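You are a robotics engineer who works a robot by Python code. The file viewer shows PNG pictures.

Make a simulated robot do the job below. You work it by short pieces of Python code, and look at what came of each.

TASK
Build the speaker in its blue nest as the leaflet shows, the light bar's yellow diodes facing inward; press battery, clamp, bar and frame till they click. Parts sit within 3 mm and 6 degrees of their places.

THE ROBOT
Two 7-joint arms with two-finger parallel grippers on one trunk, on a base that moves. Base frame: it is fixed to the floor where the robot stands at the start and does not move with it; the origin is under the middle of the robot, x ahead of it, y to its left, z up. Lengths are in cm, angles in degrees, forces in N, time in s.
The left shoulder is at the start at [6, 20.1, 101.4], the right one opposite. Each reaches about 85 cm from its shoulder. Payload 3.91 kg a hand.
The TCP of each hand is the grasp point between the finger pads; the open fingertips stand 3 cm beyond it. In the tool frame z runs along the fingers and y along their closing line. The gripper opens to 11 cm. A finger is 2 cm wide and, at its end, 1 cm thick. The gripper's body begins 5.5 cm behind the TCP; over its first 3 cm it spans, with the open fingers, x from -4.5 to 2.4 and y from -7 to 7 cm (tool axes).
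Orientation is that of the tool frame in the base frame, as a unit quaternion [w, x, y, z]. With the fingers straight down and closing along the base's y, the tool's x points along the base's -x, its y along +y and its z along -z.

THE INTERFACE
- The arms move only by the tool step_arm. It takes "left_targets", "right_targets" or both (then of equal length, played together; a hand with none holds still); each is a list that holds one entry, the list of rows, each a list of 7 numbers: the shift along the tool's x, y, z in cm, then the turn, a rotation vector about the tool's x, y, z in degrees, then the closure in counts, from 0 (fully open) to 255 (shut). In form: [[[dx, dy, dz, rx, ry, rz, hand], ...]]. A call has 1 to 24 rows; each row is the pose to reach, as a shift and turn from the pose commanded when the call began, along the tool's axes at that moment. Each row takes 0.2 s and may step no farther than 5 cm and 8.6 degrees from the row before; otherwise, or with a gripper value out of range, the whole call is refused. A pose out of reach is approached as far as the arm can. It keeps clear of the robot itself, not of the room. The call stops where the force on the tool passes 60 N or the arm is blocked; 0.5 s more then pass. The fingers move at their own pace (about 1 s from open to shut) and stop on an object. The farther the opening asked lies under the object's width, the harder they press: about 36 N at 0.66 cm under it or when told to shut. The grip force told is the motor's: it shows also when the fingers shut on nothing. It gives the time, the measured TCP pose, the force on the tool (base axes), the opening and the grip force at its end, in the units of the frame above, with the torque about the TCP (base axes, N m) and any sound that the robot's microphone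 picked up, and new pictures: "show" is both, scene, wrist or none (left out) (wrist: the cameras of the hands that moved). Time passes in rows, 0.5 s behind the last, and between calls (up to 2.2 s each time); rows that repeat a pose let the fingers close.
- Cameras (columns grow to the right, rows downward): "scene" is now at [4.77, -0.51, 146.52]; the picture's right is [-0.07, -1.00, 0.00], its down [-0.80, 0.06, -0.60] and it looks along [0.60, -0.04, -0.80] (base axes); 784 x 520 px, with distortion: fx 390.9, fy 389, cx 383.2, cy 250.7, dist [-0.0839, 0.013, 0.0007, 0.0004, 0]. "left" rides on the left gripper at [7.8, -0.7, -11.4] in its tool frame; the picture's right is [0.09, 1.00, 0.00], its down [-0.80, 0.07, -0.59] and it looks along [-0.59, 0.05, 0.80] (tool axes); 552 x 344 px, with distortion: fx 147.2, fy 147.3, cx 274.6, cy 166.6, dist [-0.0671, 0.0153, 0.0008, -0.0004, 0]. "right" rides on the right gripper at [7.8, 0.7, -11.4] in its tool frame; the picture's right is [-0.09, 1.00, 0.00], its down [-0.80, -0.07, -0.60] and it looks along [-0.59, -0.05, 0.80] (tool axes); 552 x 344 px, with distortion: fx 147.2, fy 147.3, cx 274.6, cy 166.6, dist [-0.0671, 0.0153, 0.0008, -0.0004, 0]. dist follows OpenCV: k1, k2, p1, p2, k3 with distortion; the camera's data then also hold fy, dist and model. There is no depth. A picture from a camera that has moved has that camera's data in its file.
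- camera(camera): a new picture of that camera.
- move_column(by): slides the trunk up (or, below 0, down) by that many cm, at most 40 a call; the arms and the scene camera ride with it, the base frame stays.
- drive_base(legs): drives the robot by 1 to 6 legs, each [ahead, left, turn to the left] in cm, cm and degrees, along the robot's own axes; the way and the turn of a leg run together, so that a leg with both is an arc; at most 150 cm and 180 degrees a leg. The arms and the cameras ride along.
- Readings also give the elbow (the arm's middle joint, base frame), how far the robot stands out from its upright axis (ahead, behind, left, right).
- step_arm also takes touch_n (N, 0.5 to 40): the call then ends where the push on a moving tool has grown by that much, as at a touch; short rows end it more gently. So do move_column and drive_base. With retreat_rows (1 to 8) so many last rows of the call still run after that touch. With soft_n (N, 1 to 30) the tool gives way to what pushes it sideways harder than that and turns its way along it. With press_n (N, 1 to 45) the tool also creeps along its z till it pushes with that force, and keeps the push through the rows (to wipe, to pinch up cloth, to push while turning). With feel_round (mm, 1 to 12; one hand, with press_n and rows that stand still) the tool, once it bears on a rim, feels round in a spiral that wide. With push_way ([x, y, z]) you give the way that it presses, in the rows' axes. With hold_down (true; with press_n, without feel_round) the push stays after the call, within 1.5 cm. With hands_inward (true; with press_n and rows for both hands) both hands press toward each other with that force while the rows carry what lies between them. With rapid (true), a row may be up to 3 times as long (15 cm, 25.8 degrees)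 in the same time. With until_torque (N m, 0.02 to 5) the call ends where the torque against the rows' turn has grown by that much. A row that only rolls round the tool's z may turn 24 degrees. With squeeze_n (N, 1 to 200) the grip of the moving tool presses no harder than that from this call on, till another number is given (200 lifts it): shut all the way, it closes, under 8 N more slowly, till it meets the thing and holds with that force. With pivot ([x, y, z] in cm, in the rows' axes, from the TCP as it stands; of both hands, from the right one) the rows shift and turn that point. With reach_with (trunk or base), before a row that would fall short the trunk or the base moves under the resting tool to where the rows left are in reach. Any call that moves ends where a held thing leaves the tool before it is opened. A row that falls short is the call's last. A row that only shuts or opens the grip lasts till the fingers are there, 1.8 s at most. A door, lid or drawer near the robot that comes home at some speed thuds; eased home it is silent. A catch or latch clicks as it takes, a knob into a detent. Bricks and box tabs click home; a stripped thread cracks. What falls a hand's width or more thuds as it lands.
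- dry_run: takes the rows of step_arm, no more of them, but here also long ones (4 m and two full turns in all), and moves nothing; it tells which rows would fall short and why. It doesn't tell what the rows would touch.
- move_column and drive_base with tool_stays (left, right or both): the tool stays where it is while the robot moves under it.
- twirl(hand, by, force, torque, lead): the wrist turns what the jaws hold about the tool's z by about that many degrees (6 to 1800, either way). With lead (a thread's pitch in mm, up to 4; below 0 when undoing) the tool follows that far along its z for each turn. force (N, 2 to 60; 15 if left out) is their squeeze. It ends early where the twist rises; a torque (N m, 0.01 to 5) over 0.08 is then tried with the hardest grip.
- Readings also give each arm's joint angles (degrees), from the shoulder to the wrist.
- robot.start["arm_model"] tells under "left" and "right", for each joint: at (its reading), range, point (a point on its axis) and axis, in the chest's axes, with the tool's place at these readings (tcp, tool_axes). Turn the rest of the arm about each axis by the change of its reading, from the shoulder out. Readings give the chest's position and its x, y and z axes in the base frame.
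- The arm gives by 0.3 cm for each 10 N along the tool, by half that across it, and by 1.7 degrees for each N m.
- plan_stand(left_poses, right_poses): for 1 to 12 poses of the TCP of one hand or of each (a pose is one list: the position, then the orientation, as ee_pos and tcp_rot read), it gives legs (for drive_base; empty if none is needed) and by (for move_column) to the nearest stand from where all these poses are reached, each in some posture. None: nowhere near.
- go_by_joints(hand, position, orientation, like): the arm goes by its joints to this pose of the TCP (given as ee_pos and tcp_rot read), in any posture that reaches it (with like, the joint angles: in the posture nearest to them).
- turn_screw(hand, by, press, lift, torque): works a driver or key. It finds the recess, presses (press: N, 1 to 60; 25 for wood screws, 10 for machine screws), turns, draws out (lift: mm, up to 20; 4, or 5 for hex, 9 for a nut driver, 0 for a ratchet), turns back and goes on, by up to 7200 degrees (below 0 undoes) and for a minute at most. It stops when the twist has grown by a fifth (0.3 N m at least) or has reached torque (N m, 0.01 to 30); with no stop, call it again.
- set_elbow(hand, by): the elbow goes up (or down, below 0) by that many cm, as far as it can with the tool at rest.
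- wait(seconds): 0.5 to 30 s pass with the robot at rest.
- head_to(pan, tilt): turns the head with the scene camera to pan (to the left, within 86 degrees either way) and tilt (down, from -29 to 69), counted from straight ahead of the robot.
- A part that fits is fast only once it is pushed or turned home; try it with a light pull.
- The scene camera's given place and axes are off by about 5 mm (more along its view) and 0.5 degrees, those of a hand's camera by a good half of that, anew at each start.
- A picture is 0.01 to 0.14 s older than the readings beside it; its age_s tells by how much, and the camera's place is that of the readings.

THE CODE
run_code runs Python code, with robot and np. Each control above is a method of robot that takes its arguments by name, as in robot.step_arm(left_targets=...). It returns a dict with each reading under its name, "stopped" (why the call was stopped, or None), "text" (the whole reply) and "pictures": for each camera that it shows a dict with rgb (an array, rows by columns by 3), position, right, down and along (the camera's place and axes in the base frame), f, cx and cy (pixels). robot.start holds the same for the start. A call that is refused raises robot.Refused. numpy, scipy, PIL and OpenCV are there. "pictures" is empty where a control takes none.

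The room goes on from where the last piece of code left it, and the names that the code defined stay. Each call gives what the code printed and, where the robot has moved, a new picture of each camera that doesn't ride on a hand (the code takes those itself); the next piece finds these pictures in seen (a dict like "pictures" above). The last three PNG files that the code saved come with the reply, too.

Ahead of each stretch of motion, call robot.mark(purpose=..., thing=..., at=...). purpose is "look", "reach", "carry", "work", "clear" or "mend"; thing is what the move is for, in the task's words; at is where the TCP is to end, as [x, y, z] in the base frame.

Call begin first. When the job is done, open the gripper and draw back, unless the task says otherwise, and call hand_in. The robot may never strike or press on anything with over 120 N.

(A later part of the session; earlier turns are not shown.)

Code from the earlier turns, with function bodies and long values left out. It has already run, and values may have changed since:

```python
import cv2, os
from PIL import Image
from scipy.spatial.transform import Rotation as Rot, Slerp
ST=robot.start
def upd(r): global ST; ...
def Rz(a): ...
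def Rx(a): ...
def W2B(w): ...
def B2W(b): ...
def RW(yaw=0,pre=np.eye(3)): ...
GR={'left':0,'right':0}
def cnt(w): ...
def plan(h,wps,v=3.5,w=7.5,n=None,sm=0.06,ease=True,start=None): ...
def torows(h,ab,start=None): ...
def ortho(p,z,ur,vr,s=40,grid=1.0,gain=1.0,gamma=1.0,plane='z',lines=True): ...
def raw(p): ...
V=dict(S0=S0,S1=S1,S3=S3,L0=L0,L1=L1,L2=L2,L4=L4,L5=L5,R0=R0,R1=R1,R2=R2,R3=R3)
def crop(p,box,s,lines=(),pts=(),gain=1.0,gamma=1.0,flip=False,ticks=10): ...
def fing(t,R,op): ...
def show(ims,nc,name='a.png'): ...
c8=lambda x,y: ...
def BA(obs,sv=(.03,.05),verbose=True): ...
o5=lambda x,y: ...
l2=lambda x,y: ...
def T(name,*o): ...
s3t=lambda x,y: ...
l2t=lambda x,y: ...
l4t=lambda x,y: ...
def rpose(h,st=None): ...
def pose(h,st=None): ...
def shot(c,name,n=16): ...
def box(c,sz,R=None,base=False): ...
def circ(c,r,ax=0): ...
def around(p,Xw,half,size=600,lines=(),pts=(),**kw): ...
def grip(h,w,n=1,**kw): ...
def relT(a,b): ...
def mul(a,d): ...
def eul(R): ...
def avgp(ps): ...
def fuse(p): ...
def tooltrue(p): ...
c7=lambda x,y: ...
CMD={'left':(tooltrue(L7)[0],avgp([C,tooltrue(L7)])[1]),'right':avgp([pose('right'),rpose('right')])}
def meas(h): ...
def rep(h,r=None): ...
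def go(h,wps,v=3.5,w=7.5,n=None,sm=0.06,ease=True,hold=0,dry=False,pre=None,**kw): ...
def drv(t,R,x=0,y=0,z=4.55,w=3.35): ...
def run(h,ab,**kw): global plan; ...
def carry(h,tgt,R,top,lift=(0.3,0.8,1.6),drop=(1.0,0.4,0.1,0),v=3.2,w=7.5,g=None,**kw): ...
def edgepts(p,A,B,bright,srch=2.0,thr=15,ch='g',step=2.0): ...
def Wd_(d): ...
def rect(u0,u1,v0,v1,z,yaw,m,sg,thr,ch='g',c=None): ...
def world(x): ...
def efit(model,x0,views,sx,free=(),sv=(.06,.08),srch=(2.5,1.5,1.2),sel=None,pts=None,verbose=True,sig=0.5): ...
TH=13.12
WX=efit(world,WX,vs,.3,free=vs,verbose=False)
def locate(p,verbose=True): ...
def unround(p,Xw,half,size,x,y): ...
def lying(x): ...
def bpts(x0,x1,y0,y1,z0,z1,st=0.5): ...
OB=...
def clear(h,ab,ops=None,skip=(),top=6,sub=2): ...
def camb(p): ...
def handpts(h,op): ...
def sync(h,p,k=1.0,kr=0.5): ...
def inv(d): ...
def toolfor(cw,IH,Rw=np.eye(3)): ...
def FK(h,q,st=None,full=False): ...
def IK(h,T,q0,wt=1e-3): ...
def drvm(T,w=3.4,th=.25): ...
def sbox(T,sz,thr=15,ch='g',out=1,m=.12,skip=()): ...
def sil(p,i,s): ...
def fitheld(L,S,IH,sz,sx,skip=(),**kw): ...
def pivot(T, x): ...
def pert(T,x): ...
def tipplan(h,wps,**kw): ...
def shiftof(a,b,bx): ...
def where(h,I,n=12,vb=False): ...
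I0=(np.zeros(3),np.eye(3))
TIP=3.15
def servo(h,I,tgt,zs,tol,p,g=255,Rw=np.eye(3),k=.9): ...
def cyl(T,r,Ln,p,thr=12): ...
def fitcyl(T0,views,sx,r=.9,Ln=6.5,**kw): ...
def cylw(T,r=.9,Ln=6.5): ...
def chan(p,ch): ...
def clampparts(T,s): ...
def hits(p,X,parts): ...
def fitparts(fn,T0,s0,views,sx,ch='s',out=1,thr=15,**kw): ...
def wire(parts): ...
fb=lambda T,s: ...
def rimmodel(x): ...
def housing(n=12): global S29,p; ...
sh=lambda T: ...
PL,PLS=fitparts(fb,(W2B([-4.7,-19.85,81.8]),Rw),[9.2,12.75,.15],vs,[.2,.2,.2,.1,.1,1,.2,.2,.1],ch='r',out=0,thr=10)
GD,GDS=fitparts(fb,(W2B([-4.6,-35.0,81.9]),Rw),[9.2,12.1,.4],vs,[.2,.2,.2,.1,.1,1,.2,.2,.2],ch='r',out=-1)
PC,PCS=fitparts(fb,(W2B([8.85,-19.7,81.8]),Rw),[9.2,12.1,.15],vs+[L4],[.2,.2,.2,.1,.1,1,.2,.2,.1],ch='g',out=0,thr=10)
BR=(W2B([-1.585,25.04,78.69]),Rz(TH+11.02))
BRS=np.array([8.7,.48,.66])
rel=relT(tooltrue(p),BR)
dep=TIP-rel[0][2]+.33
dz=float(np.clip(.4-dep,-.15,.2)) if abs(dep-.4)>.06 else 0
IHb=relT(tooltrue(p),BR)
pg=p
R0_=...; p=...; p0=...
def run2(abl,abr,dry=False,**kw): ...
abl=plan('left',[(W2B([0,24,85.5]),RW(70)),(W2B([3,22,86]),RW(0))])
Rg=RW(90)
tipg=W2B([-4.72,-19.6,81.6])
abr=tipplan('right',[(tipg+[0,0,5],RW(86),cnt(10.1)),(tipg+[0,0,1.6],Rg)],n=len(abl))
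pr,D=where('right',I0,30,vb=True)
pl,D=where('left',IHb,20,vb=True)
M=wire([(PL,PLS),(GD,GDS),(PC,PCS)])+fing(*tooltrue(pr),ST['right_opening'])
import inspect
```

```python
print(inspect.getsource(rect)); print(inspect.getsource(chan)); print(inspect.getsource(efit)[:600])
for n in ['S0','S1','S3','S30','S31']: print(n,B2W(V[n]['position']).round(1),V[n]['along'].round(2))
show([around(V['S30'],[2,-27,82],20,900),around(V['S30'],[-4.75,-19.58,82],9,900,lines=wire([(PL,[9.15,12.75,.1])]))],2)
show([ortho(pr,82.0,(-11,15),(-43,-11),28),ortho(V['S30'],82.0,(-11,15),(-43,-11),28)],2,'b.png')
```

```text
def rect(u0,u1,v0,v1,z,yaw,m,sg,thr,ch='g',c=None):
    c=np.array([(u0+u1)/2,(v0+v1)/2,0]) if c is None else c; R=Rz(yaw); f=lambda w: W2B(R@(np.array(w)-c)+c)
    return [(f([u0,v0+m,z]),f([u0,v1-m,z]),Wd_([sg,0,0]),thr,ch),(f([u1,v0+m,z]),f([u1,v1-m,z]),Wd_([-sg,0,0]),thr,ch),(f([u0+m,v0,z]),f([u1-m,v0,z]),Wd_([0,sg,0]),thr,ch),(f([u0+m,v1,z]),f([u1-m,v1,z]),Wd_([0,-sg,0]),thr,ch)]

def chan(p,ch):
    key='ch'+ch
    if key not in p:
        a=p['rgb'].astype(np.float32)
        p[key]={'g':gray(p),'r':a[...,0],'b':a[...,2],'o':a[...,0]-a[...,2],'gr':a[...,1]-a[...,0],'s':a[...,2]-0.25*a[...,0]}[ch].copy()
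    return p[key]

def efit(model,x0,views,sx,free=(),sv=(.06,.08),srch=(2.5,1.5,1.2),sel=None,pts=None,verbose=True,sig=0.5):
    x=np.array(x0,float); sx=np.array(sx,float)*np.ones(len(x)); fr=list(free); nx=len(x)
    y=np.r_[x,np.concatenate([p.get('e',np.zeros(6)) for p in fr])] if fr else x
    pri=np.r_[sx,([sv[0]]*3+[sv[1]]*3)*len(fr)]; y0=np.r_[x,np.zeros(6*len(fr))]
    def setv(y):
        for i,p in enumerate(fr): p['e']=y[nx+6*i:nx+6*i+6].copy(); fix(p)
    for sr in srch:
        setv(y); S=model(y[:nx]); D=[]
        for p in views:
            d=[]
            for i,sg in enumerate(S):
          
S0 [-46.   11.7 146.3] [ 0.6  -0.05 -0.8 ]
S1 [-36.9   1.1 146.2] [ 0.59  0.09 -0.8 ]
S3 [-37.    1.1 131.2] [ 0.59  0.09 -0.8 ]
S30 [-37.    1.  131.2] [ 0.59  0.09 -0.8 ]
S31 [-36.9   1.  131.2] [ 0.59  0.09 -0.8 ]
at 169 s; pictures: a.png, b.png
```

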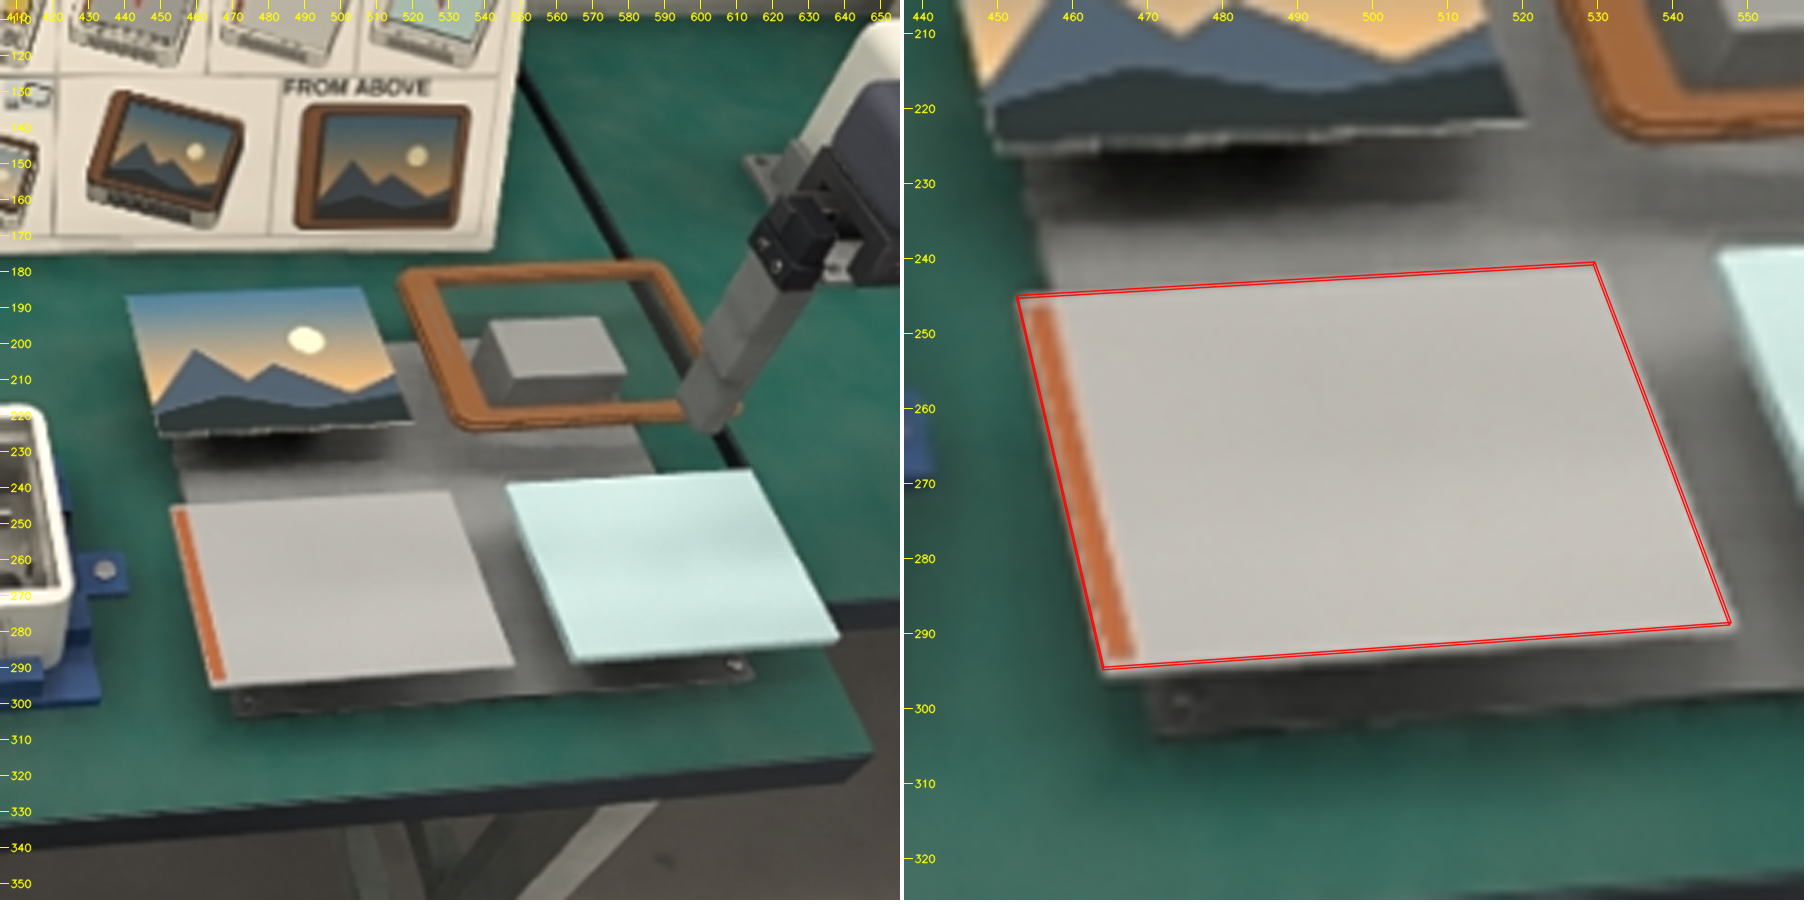

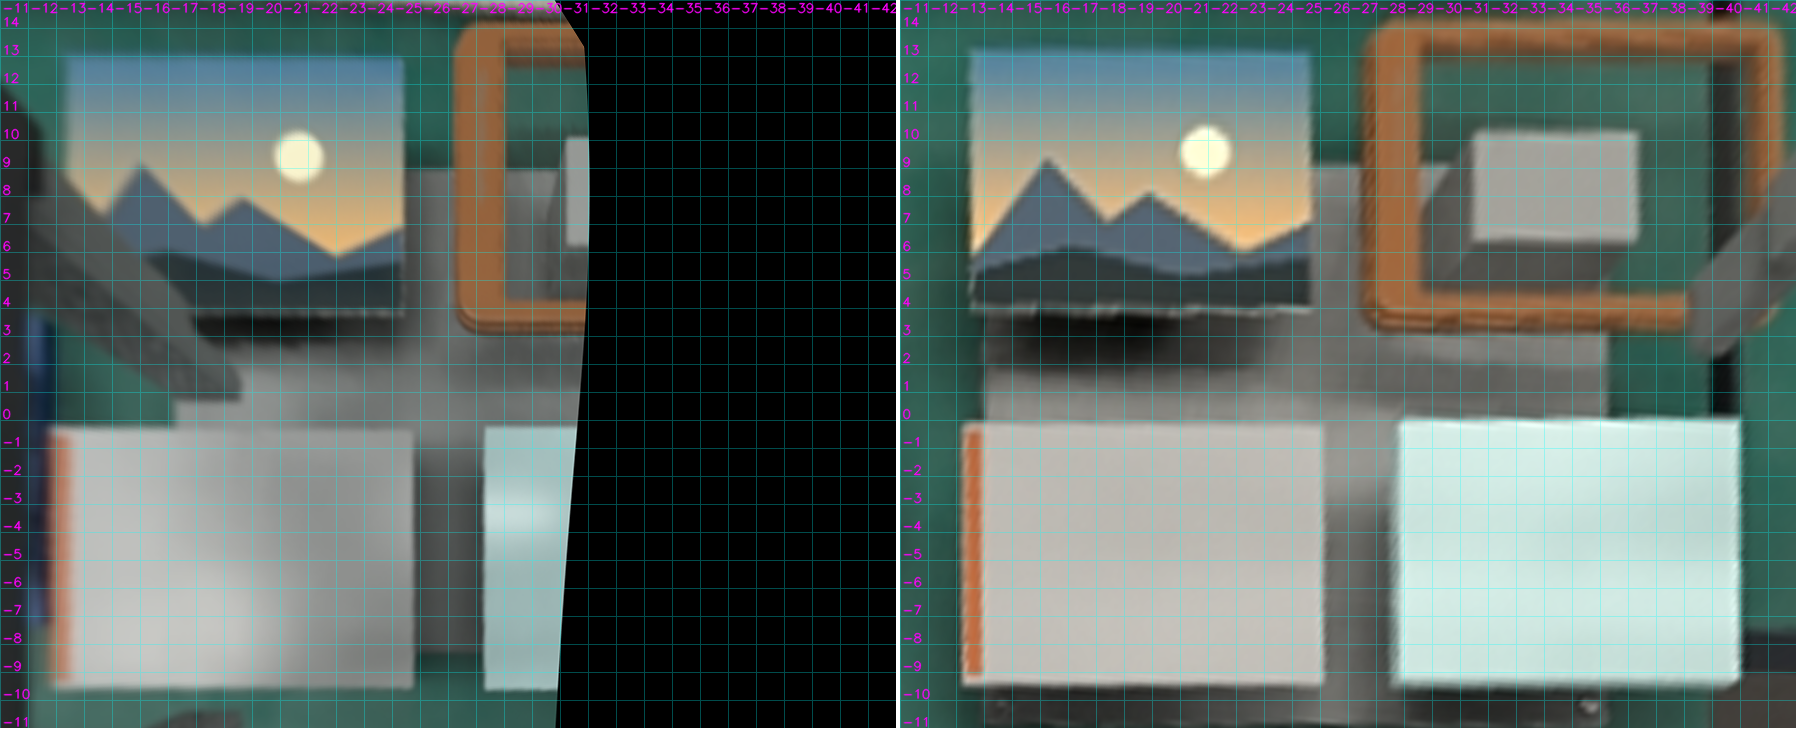

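```python
def sheetfit(p,x0,sx,thr=10,ch='g',vb=True,srch=(4,2.5,1.5,1.2),sel=None):
    # x: u,v,z,yaw,W,L
    m=lambda x: rect(x[0]-x[4]/2,x[0]+x[4]/2,x[1]-x[5]/2,x[1]+x[5]/2,x[2],x[3],.4,1,thr,ch)
    return efit(m,x0,p if isinstance(p,list) else [p],sx,srch=srch,verbose=vb,sel=sel)
t,R=tooltrue(pr); print(B2W(t),eul(R))
x=sheetfit(pr,[-4.9,-19.35,82.15,0,9.15,12.75],[1,1,1,2,.001,.3],ch='r')
x2=sheetfit([V['S30'],V['S0'],V['S1']],[-4.75,-19.6,82.0,0,9.2,12.8],[1,1,1,2,.3,.3],ch='r')
tt=rpose('right'); print(B2W(tt[0]),eul(tt[1]))
show([around(S40,[-10,-19.5,83],3.5,800,lines=fing(t+R[:,2]*.15,R,9.95)),around(pr,[-4.9,-20,82],7,800,lines=fing(t+R[:,2]*.15,R,9.95))],2)
```

```text
[ -4.877 -19.436  86.494] [90.123  0.028 -0.041]
x [ -4.952 -19.392  82.145   0.075   9.15   12.752] 
sd [0.007 0.149 0.023 0.098 0.001 0.297]
R90 0:49/0.00 1:45/0.01 2:45/-0.03 
x [ -4.696 -19.667  81.897  -0.003   9.317  12.944] 
sd [0.058 0.04  0.095 0.121 0.023 0.03 ]
S30 0:40/0.21 1:37/-0.07 2:24/0.12 3:24/-0.15 
S0 0:29/-0.09 1:27/0.16 2:18/0.02 3:18/0.09 
S1 0:34/-0.15 1:31/-0.04 2:21/-0.21 3:21/0.25 
[ -4.87  -19.442  86.59 ] [90.115  0.09  -0.071]
at 169 s; pictures: a.png
```

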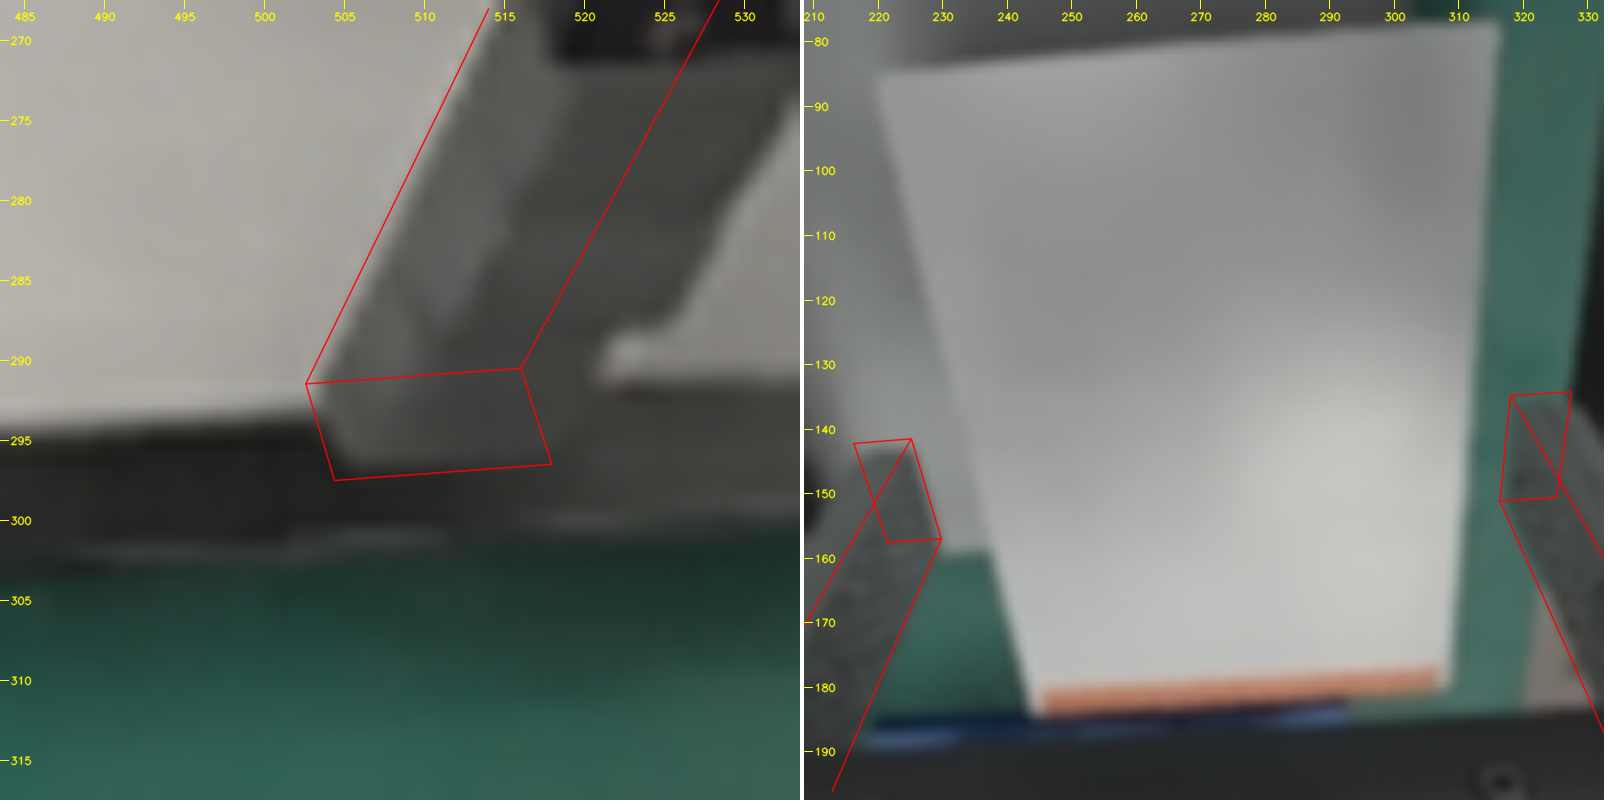

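```python
CMD['right']=(t,CMD['right'][1])
tg=W2B([-4.93,-19.40,84.72])
robot.mark(purpose='reach',thing='grey back plate',at=tg.round(2).tolist())
r=go('right',[(tg,RW(90))],n=3,touch_n=3)
if not r['stopped']:
    pa=shot('right','R92'); fuse(pa)
    grip('right',0,squeeze_n=16)
    pb=shot('right','R93'); fuse(pb); shot('scene','S41')
    for p in (pa,pb):
        t,R=tooltrue(p); x=sheetfit(p,[-4.9,-19.35,82.15,0,9.15,12.75],[1,1,1,2,.001,.001],ch='r',vb=False)
        print(B2W(t),eul(R),x,relT((t,R),(W2B(x[:3]),Rz(TH+x[3])))[0])
    show([around(S41,[-8,-19.5,83],7.5,800),around(pb,[-4.9,-20,82],7,800)],2)
```

```text
right t 169.9 W [ -4.8  -19.4   84.79] [90.1  0.1 -0.1] cmd [ -4.93 -19.4   84.72] F [0.5 0.7 0.4] T [ 0.01  0.01 -0.02] open 9.95 gf 0.1 stop  []
right t 171.2 W [ -4.89 -19.43  84.73] [90.   0.1 -0. ] cmd [ -4.93 -19.4   84.72] F [ 0.3 -0.2  0.1] T [ 0.02  0.03 -0.02] open 9.14 gf 13.3 stop  []
[ -4.795 -19.398  84.789] [90.109  0.117 -0.074] [ -4.842 -19.419  82.139   0.072   9.15   12.75 ] [0.017 0.041 2.65 ]
[ -4.888 -19.435  84.728] [90.048  0.084 -0.044] [ -4.941 -19.456  82.156  -0.039   9.15   12.75 ] [0.019 0.05  2.573]
at 171 s; pictures: scene, a.png
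```

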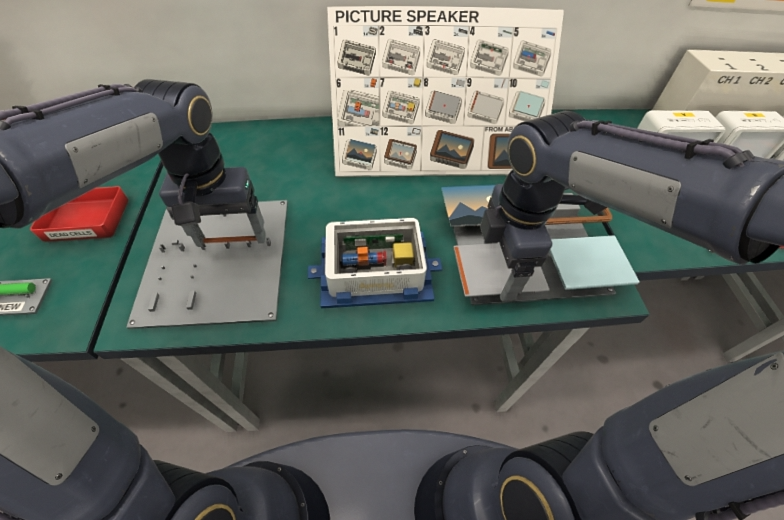

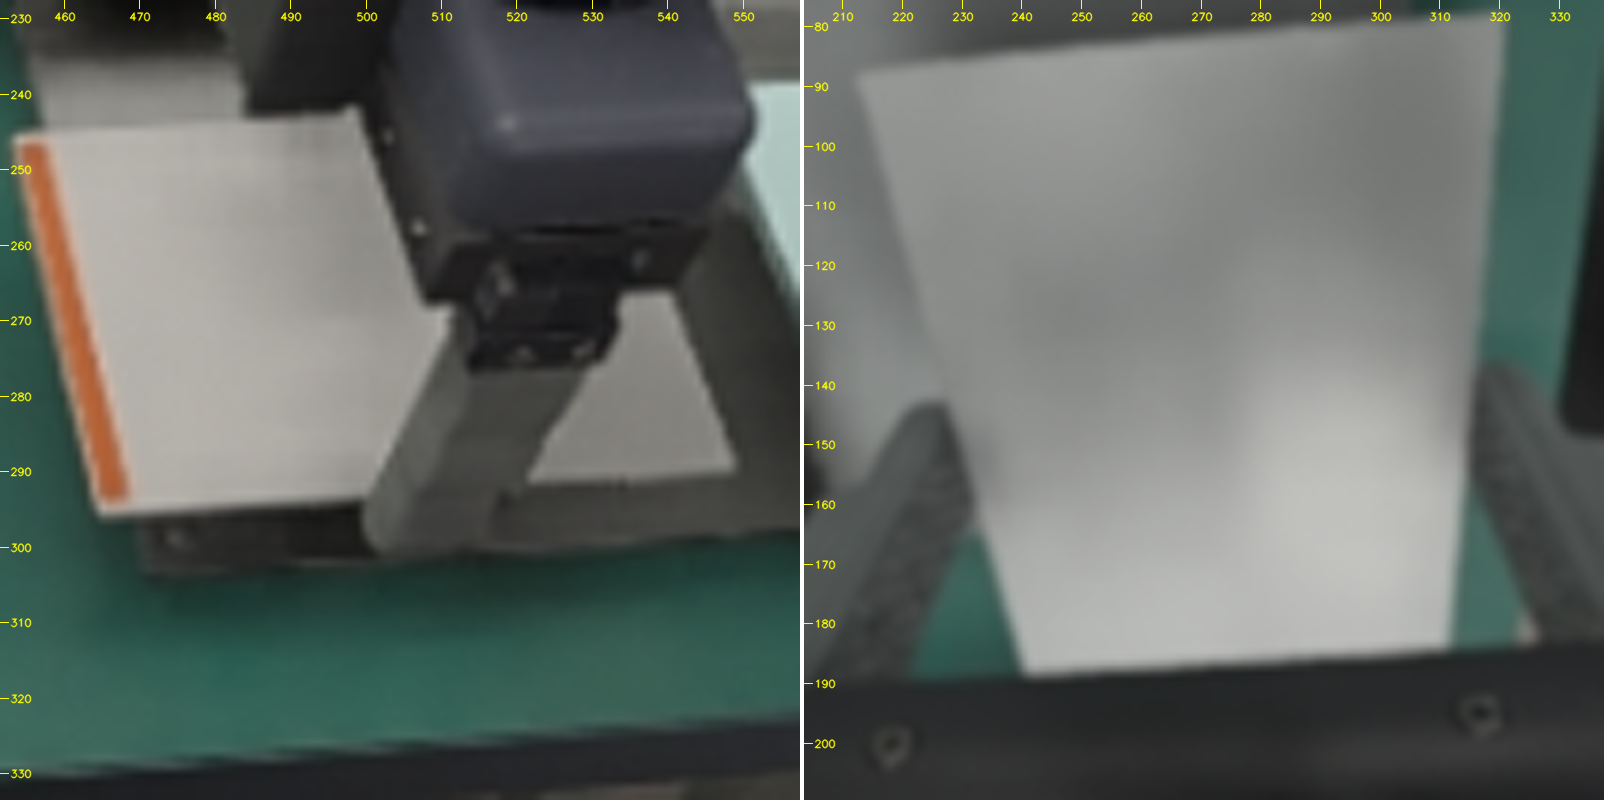

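```python
x=sheetfit(pb,[-4.9,-19.35,82.15,0,9.22,12.82],[1,1,1,2,.001,.001],ch='r',vb=False)
IHp=relT(tooltrue(pb),(W2B(x[:3]),Rz(TH+x[3]))); IHp=(IHp[0],RW(90).T@Rz(TH)); print(IHp[0])
tp,Rp=toolfor([-0.81,-0.72,85.55],IHp,Rx(8)); print(B2W(tp),eul(Rp))
ab=carry('right',B2W(tp),Rp,89.0,lift=(0.3,0.9,1.9),drop=(0.5,0.15,0),v=2.8,dry=True)
# clearance of the plate's corners against the housing
for a in ab:
    D=mul(a[:2],IHp); c=B2W(D[0]+np.array([[0,6.4,-.2],[0,-6.4,-.2]])@D[1].T); print(c[:,1:].round(2).tolist(),B2W(a[0]+a[1][:,2]*TIP)[1:].round(2))
```

```text
[-0.027  0.044  2.678]
[-0.766 -1.12  88.198] [90.  0.  8.]
13 [[-4.9, -19.4, 85.0], [-4.9, -19.4, 85.6], [-4.9, -19.4, 86.6], [-4.5, -17.6, 88.2], [-4.0, -15.5, 89.0], [-3.5, -13.1, 89.0], [-2.9, -10.7, 89.0], [-2.4, -8.3, 89.0], [-1.9, -5.9, 89.0], [-1.3, -3.5, 89.0], [-0.8, -1.1, 88.7], [-0.8, -1.1, 88.3], [-0.8, -1.1, 88.2]]
every row is in reach
[[-12.97, 82.14], [-25.77, 82.14]] [-19.4   81.87]
[[-12.97, 82.74], [-25.77, 82.74]] [-19.4   82.47]
[[-12.97, 83.74], [-25.77, 83.74]] [-19.4   83.47]
[[-11.16, 85.43], [-23.96, 85.27]] [-17.58  85.08]
[[-8.99, 86.27], [-21.79, 85.9]] [-15.41  85.81]
[[-6.55, 86.44], [-19.33, 85.82]] [-12.96  85.85]
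[[-4.09, 86.57], [-16.86, 85.69]] [-10.49  85.86]
[[-1.64, 86.7], [-14.39, 85.57]] [-8.02 85.86]
[[0.81, 86.83], [-11.91, 85.45]] [-5.55 85.87]
[[3.26, 86.95], [-9.44, 85.31]] [-3.08 85.86]
[[5.65, 86.74], [-7.03, 84.96]] [-0.68 85.58]
[[5.65, 86.39], [-7.03, 84.61]] [-0.68 85.23]
[[5.65, 86.24], [-7.03, 84.46]] [-0.68 85.08]
at 171 s; pictures: scene
```

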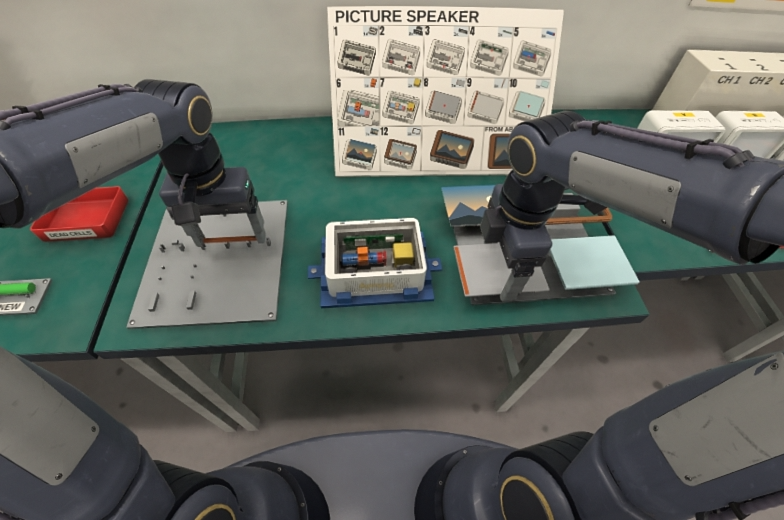

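```python
CMD['right']=(tooltrue(pb)[0]+Wd_([.15,-.18,-.05]),CMD['right'][1])
robot.mark(purpose='carry',thing='grey back plate',at=tp.round(2).tolist())
carry('right',B2W(tp),Rp,89.0,lift=(0.3,0.9,1.9),drop=(0.5,0.15,0),v=2.6)
pr=shot('right','R94'); fuse(pr); pl=shot('left','L95'); locate(pl); shot('scene','S42')
D=mul(tooltrue(pr),IHp); print(B2W(D[0]))
PS=[9.18,12.8,.001]
ln=wire([(D,PS)])+[(np.array(s[:2]),(0,255,0)) for s in world(WX)[:8]]
show([around(pr,[-.8,-3,84],8,900),around(pr,[-.8,-3,84],8,900,lines=ln)],2)
show([around(S42,[-.8,-1,84],9,900,lines=ln),crop(pl,(0,0,180,180),5,ln)],2,'b.png')
```

```text
right t 174.1 W [-0.84 -0.8  88.09] [90.   0.   7.8] cmd [-0.77 -1.12 88.2 ] F [-0.1  1.   0. ] T [-0.01 -0.01  0.03] open 9.14 gf 13.5 stop  []
L95 0:13/-0.32 1:10/0.12 3:62/0.18 4:5/-0.50 5:24/0.04 7:55/0.19 8:112/-0.02 10:69/0.01 11:84/-0.01 [-0.05 -0.03  0.03]
 tool [ 2.888 22.009 86.102] [-0.16  0.17 -0.02]
[-0.888 -0.406 85.436]
at 174 s; pictures: scene, a.png, b.png
```

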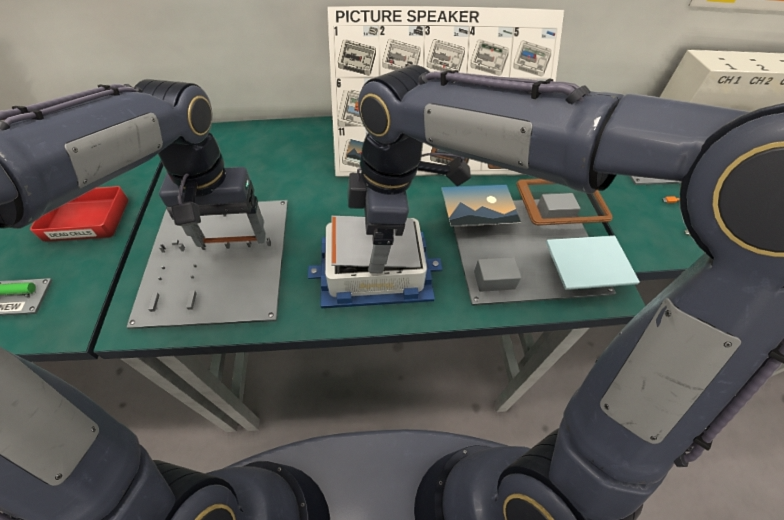

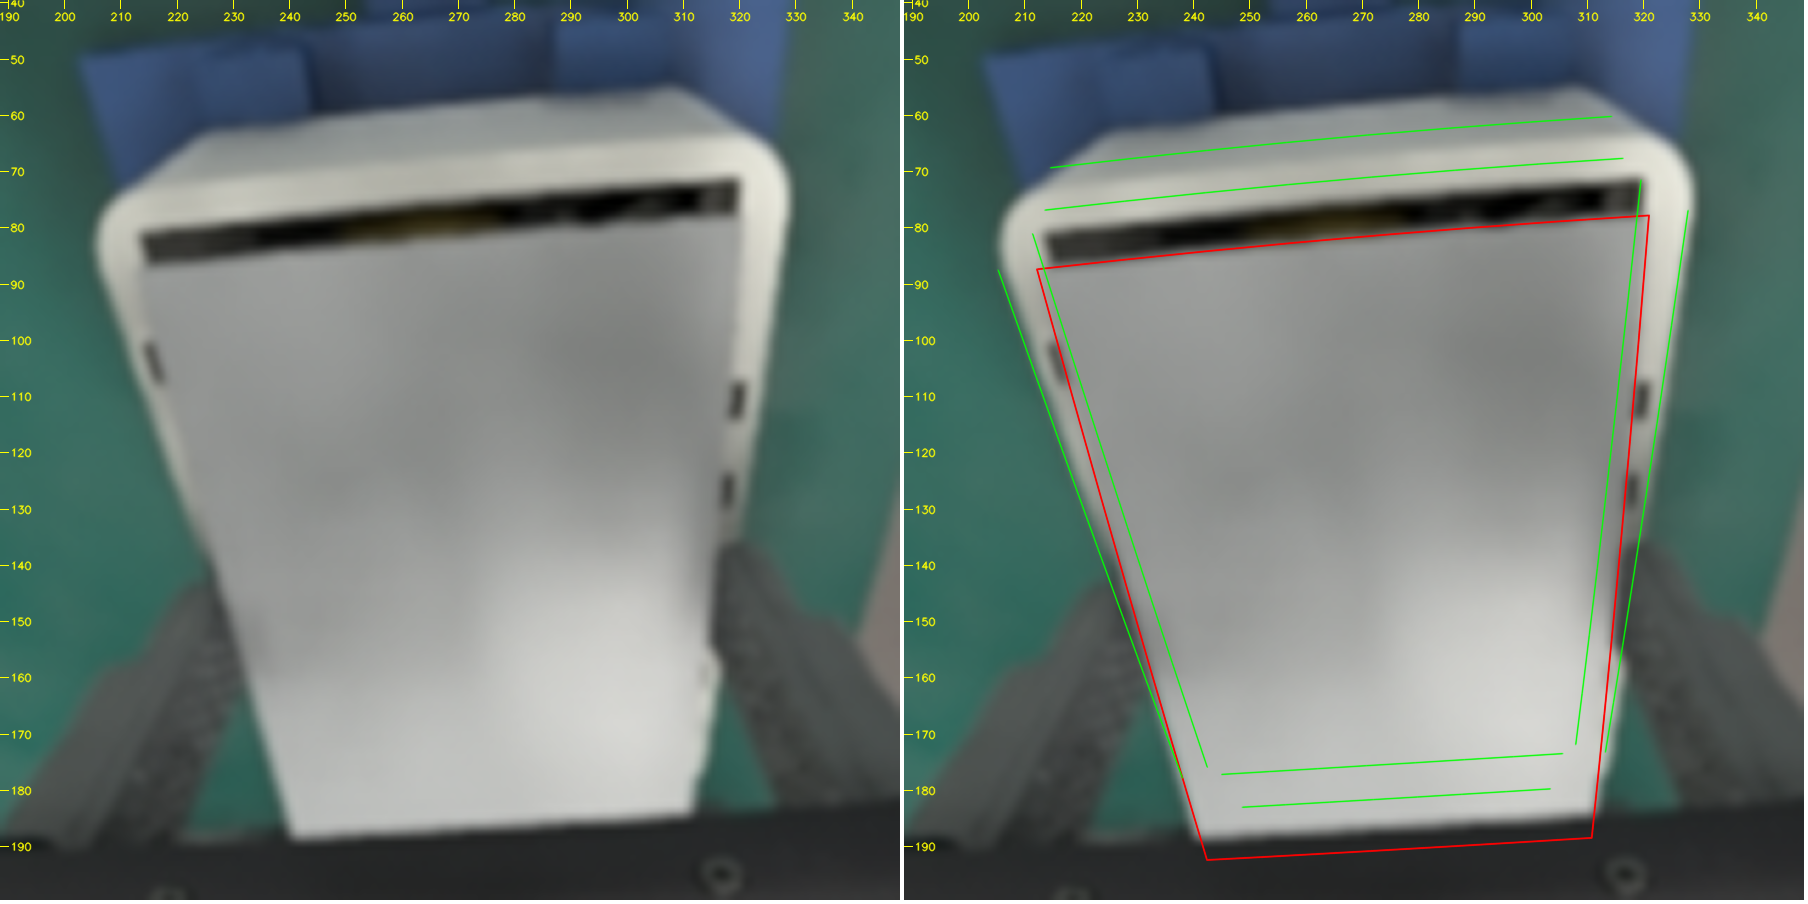

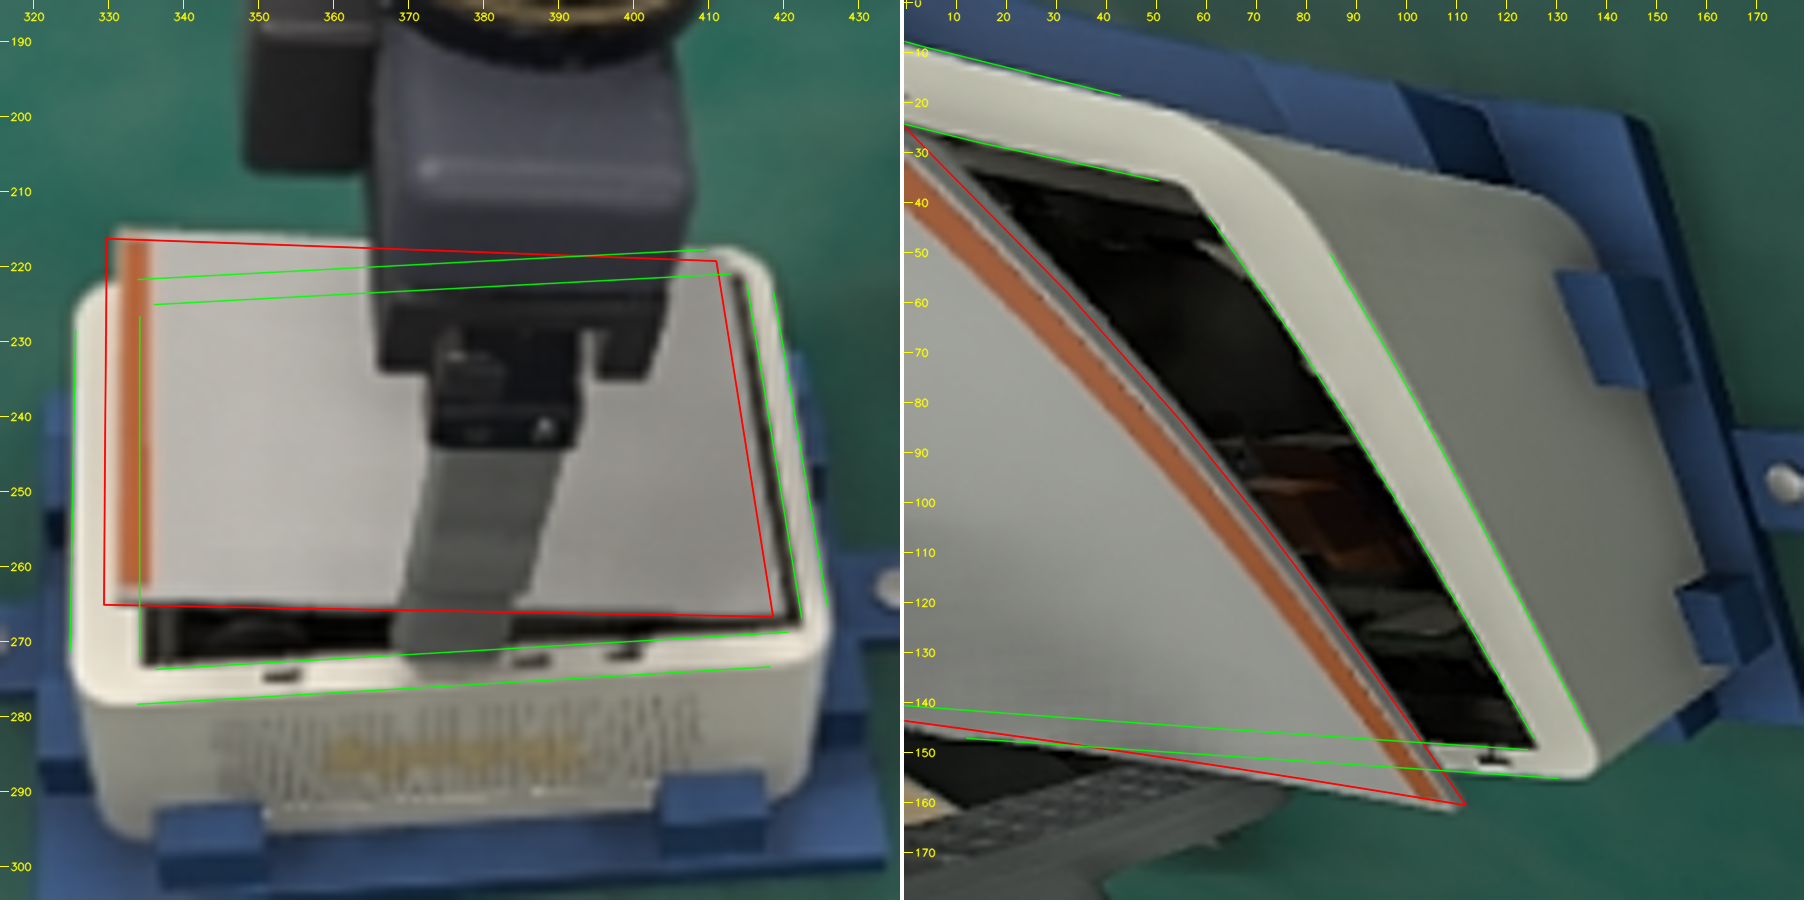

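```python
def rimR(vm=-2.6,inner=None):
    S=world(WX)[:8]; L=[S[2]]
    for i in (4,5):
        a,b=S[i][:2]; f=(vm-B2W(a)[1])/(B2W(b)[1]-B2W(a)[1]); L.append((a,a+(b-a)*f)+S[i][2:])
    if inner is not None:
        for i in (0,1):
            a,b=S[i][:2]; g=lambda v:a+(b-a)*(v-B2W(a)[1])/(B2W(b)[1]-B2W(a)[1]); L.append((g(-7.28),g(inner))+S[i][2:])
    return L
def locR(p,off=(.1,-.25,0),vm=-2.6,inner=None,vb=True):
    fuse(p); p['e']=np.r_[raw(p)[1]@Wd_(off),0,0,0]
    efit(lambda x: rimR(vm,inner),[],[p],1,free=[p],verbose=vb,sv=(.3,.15),srch=(4,2.5,1.5,1.2))
    t,R=tooltrue(p); print(' tool',B2W(t).round(3),eul(R).round(2)); return t,R
def desc(D,sz):
    c=B2W(D[0]+np.array([[0,sz[1]/2,0],[0,-sz[1]/2,0]])@D[1].T)
    print('centre',B2W(D[0]).round(3),'rot',Rot.from_matrix(Rz(TH).T@D[1]).as_rotvec(degrees=True).round(2),'ends',c.round(3).tolist())
D=mul(locR(pr,inner=-7.05),IHp); desc(D,PS)
efit(lambda x: world(WX)[4:5]+world(WX)[6:],[],[S42],1,free=[S42],sv=(.05,.05))
def pm(x):
    T_=pert(D,x); f=lambda a,b,c=0:T_[0]+T_[1]@[a,b,c]; w,l,th=x[6]/2,x[7]/2,x[8]; R=T_[1]
    return [(f(-w,2,-th),f(-w,l-.9,-th),R[:,0],20,'r'),(f(-w,-l+.3,-th),f(-w,-1.6,-th),R[:,0],20,'r'),(f(w,1.5),f(w,l-.8),-R[:,0],20,'r'),
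            (f(-w+.3,-l),f(w-1,-l),R[:,1],15,'r'),(f(-w+.3,l,-th),f(w-1.8,l,-th),-R[:,1],15,'r'),(f(-w+.3,l),f(w-1.8,l),-R[:,1],15,'r')]
x=efit(pm,[0,0,0,0,0,0,9.18,12.8,.15],[pl,S42],[.3,.3,.3,.3,.2,.3,.03,.1,.1],sel=lambda p,i,s:(i in(2,4,5)) if p['cam']=='left' else i<4)
D2=pert(D,x); desc(D2,x[6:])
ln=wire([(pert(D2,[0,0,-x[8]/2,0,0,0]),x[6:])])+[(np.array(s[:2]),(0,255,0)) for s in world(WX)[:8]]
show([crop(pr,(200,60,245,105),14,ln),crop(pr,(295,55,340,100),14,ln),crop(pl,(70,110,130,170),10.5,ln)],3)
```

```text
R94 0:51/0.02 1:21/-0.01 2:21/-0.02 3:2/0.12 4:2/0.50 [ 0.08 -0.31  0.03]
 tool [-0.755 -1.108 88.114] [89.91  0.03  7.75]
centre [-0.8   -0.72  85.464] rot [ 7.75  0.04 -0.09] ends [[-0.79, 5.622, 86.327], [-0.811, -7.061, 84.601]]
S42 0:31/0.05 1:22/0.08 2:22/0.03 3:73/-0.03 4:16/0.02 5:58/-0.01 6:62/0.00 [ 0.    0.01 -0.01]
x [-0.04   0.15   0.003  0.253 -0.151 -0.164  9.246 12.913  0.002] 
sd [0.056 0.066 0.067 0.252 0.114 0.19  0.023 0.086 0.005]
L95 2:19/0.14 4:65/-0.02 5:65/0.02 
S42 0:13/0.16 1:16/0.31 2:14/0.17 3:21/-0.01 
centre [-0.84  -0.571 85.487] rot [ 8.01 -0.1  -0.27] ends [[-0.811, 5.822, 86.386], [-0.869, -6.965, 84.588]]
at 174 s; pictures: a.png
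```

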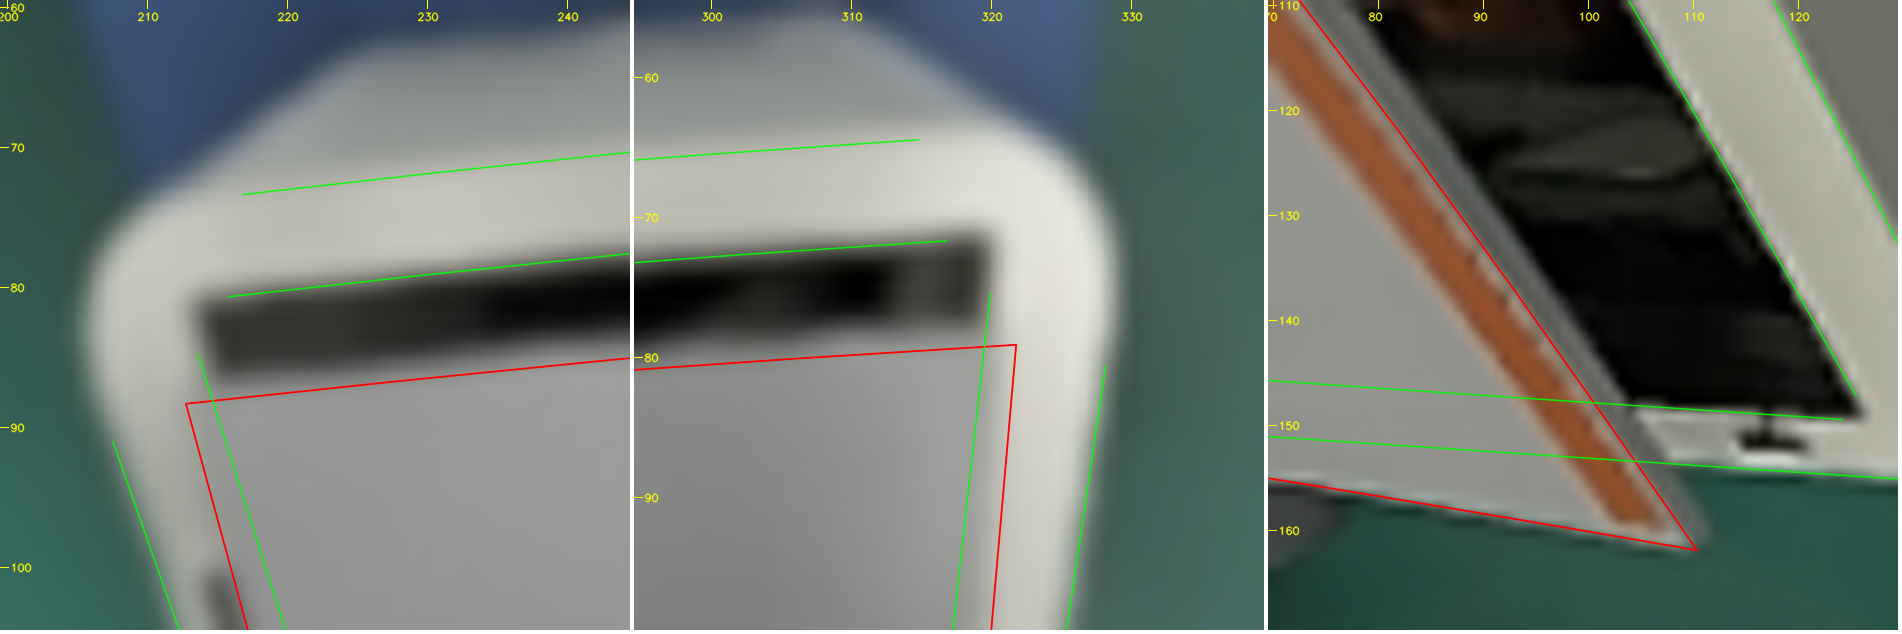

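```python
sync('right',pr,1,0.5)
R8=Rz(-.1)@Rx(8)
ab=[toolfor([-0.80,v_,z_],IHp,R8)+(255,) for v_,z_ in [(-.74,85.2),(-.78,84.95),(-.9,84.76),(-.99,84.68)]]
robot.mark(purpose='carry',thing='grey back plate',at=ab[-1][0].round(2).tolist())
r=run('right',ab,touch_n=2.5)
pr=shot('right','R96'); D=mul(locR(pr),IHp); desc(D,PS)
pl=shot('left','L97'); locate(pl,False); shot('scene','S42')
ln=wire([(pert(D,[0,0,-.1,0,0,0]),[9.18,12.8,.2])])
show([around(pr,[-.8,-3,84],8,640),around(S42,[-.8,-1,84],9,640),crop(pl,(0,20,160,180),4,ln)],3)
```

```text
right t 175.3 W [-1.   -1.28 87.33] [90.1  0.   8.2] cmd [-0.76 -1.39 87.33] F [ 0.2  0.6 -1.3] T [ 0.02 -0.05  0.07] open 9.14 gf 13.7 stop  []
R96 0:52/-0.01 1:21/-0.02 2:21/-0.01 [ 0.15 -0.22  0.06]
 tool [-0.841 -1.497 87.387] [90.02  0.02  8.19]
centre [-0.886 -1.089 84.74 ] rot [8.19 0.02 0.02] ends [[-0.888, 5.246, 85.652], [-0.884, -7.424, 83.829]]
at 175 s; pictures: scene, a.png
```

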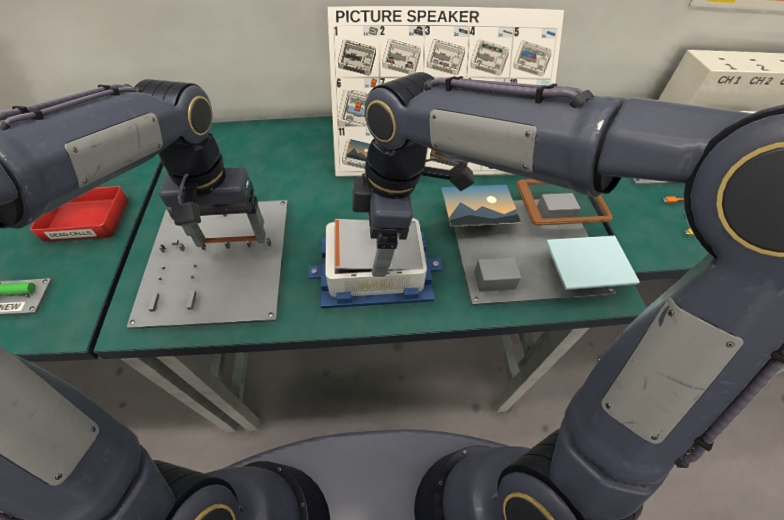

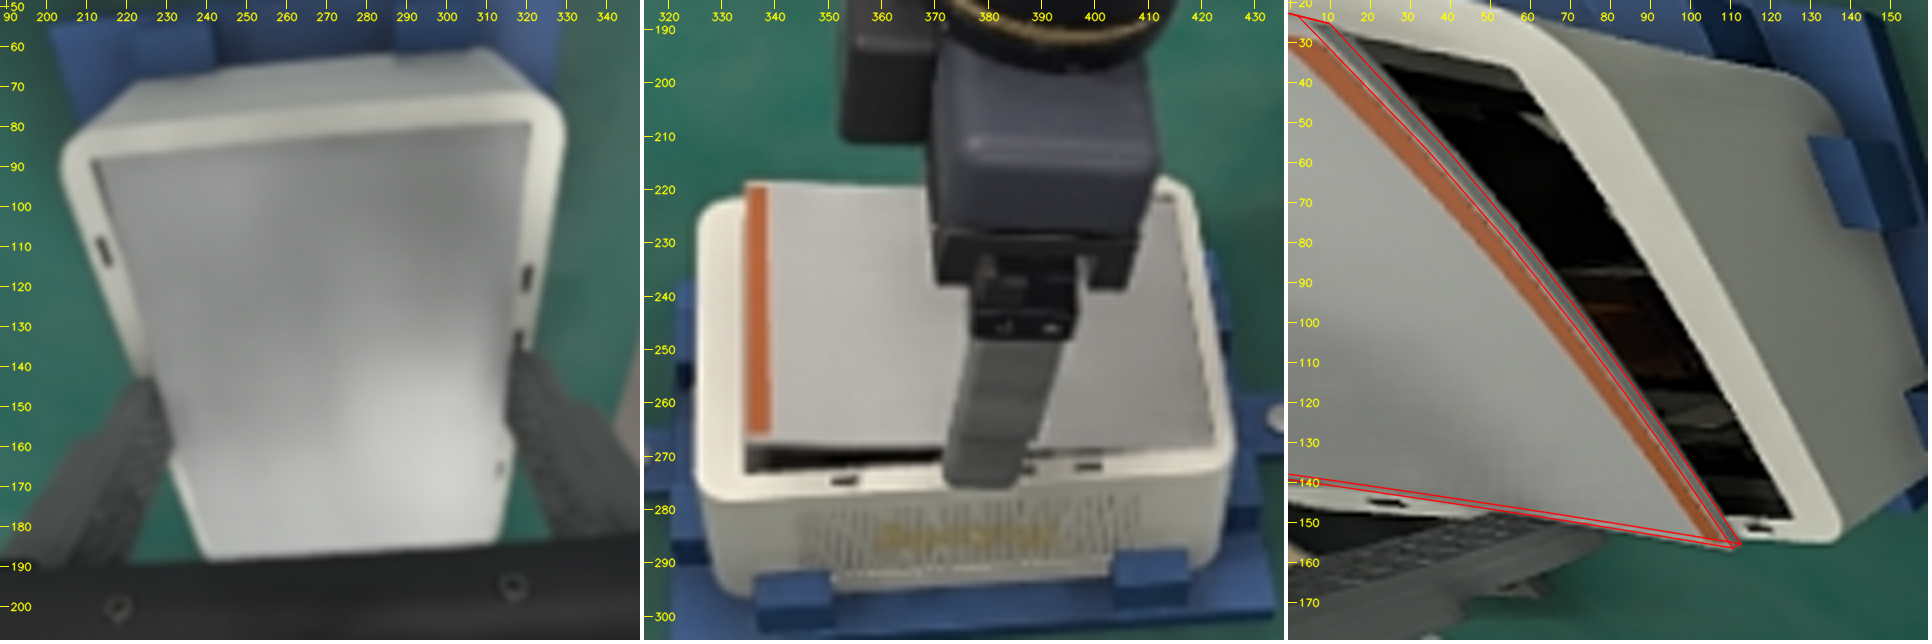

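```python
robot.mark(purpose='clear',thing='grey back plate',at=CMD['right'][0].round(2).tolist())
grip('right',9.95)
pr=shot('right','R98'); locR(pr,inner=-2.6)
pl=shot('left','L99'); locate(pl,True); shot('scene','S42')
show([around(pr,[-.8,-3,84],8,640),around(S42,[-.8,-1,84],9,640),crop(pl,(0,20,160,180),4)],3)
```

```text
right t 176.1 W [-1.02 -1.25 87.38] [90.1  0.1  8.2] cmd [-0.76 -1.39 87.33] F [ 0.1  0.3 -0.8] T [-0.02  0.04  0.01] open 9.94 gf 0.0 stop  []
R98 0:52/-0.01 1:21/0.03 2:21/0.30 3:25/0.02 4:25/0.23 [ 0.16 -0.23  0.1 ]
 tool [-0.845 -1.491 87.473] [90.    0.11  8.12]
L99 0:13/-0.20 1:60/-0.00 3:62/0.12 4:5/-0.64 5:52/-0.02 7:55/0.08 8:112/-0.03 10:69/-0.03 11:84/-0.02 [-0.05 -0.02  0.03]
 tool [ 2.892 22.019 86.1  ] [-0.14  0.17 -0.04]
at 176 s; pictures: scene, a.png
```

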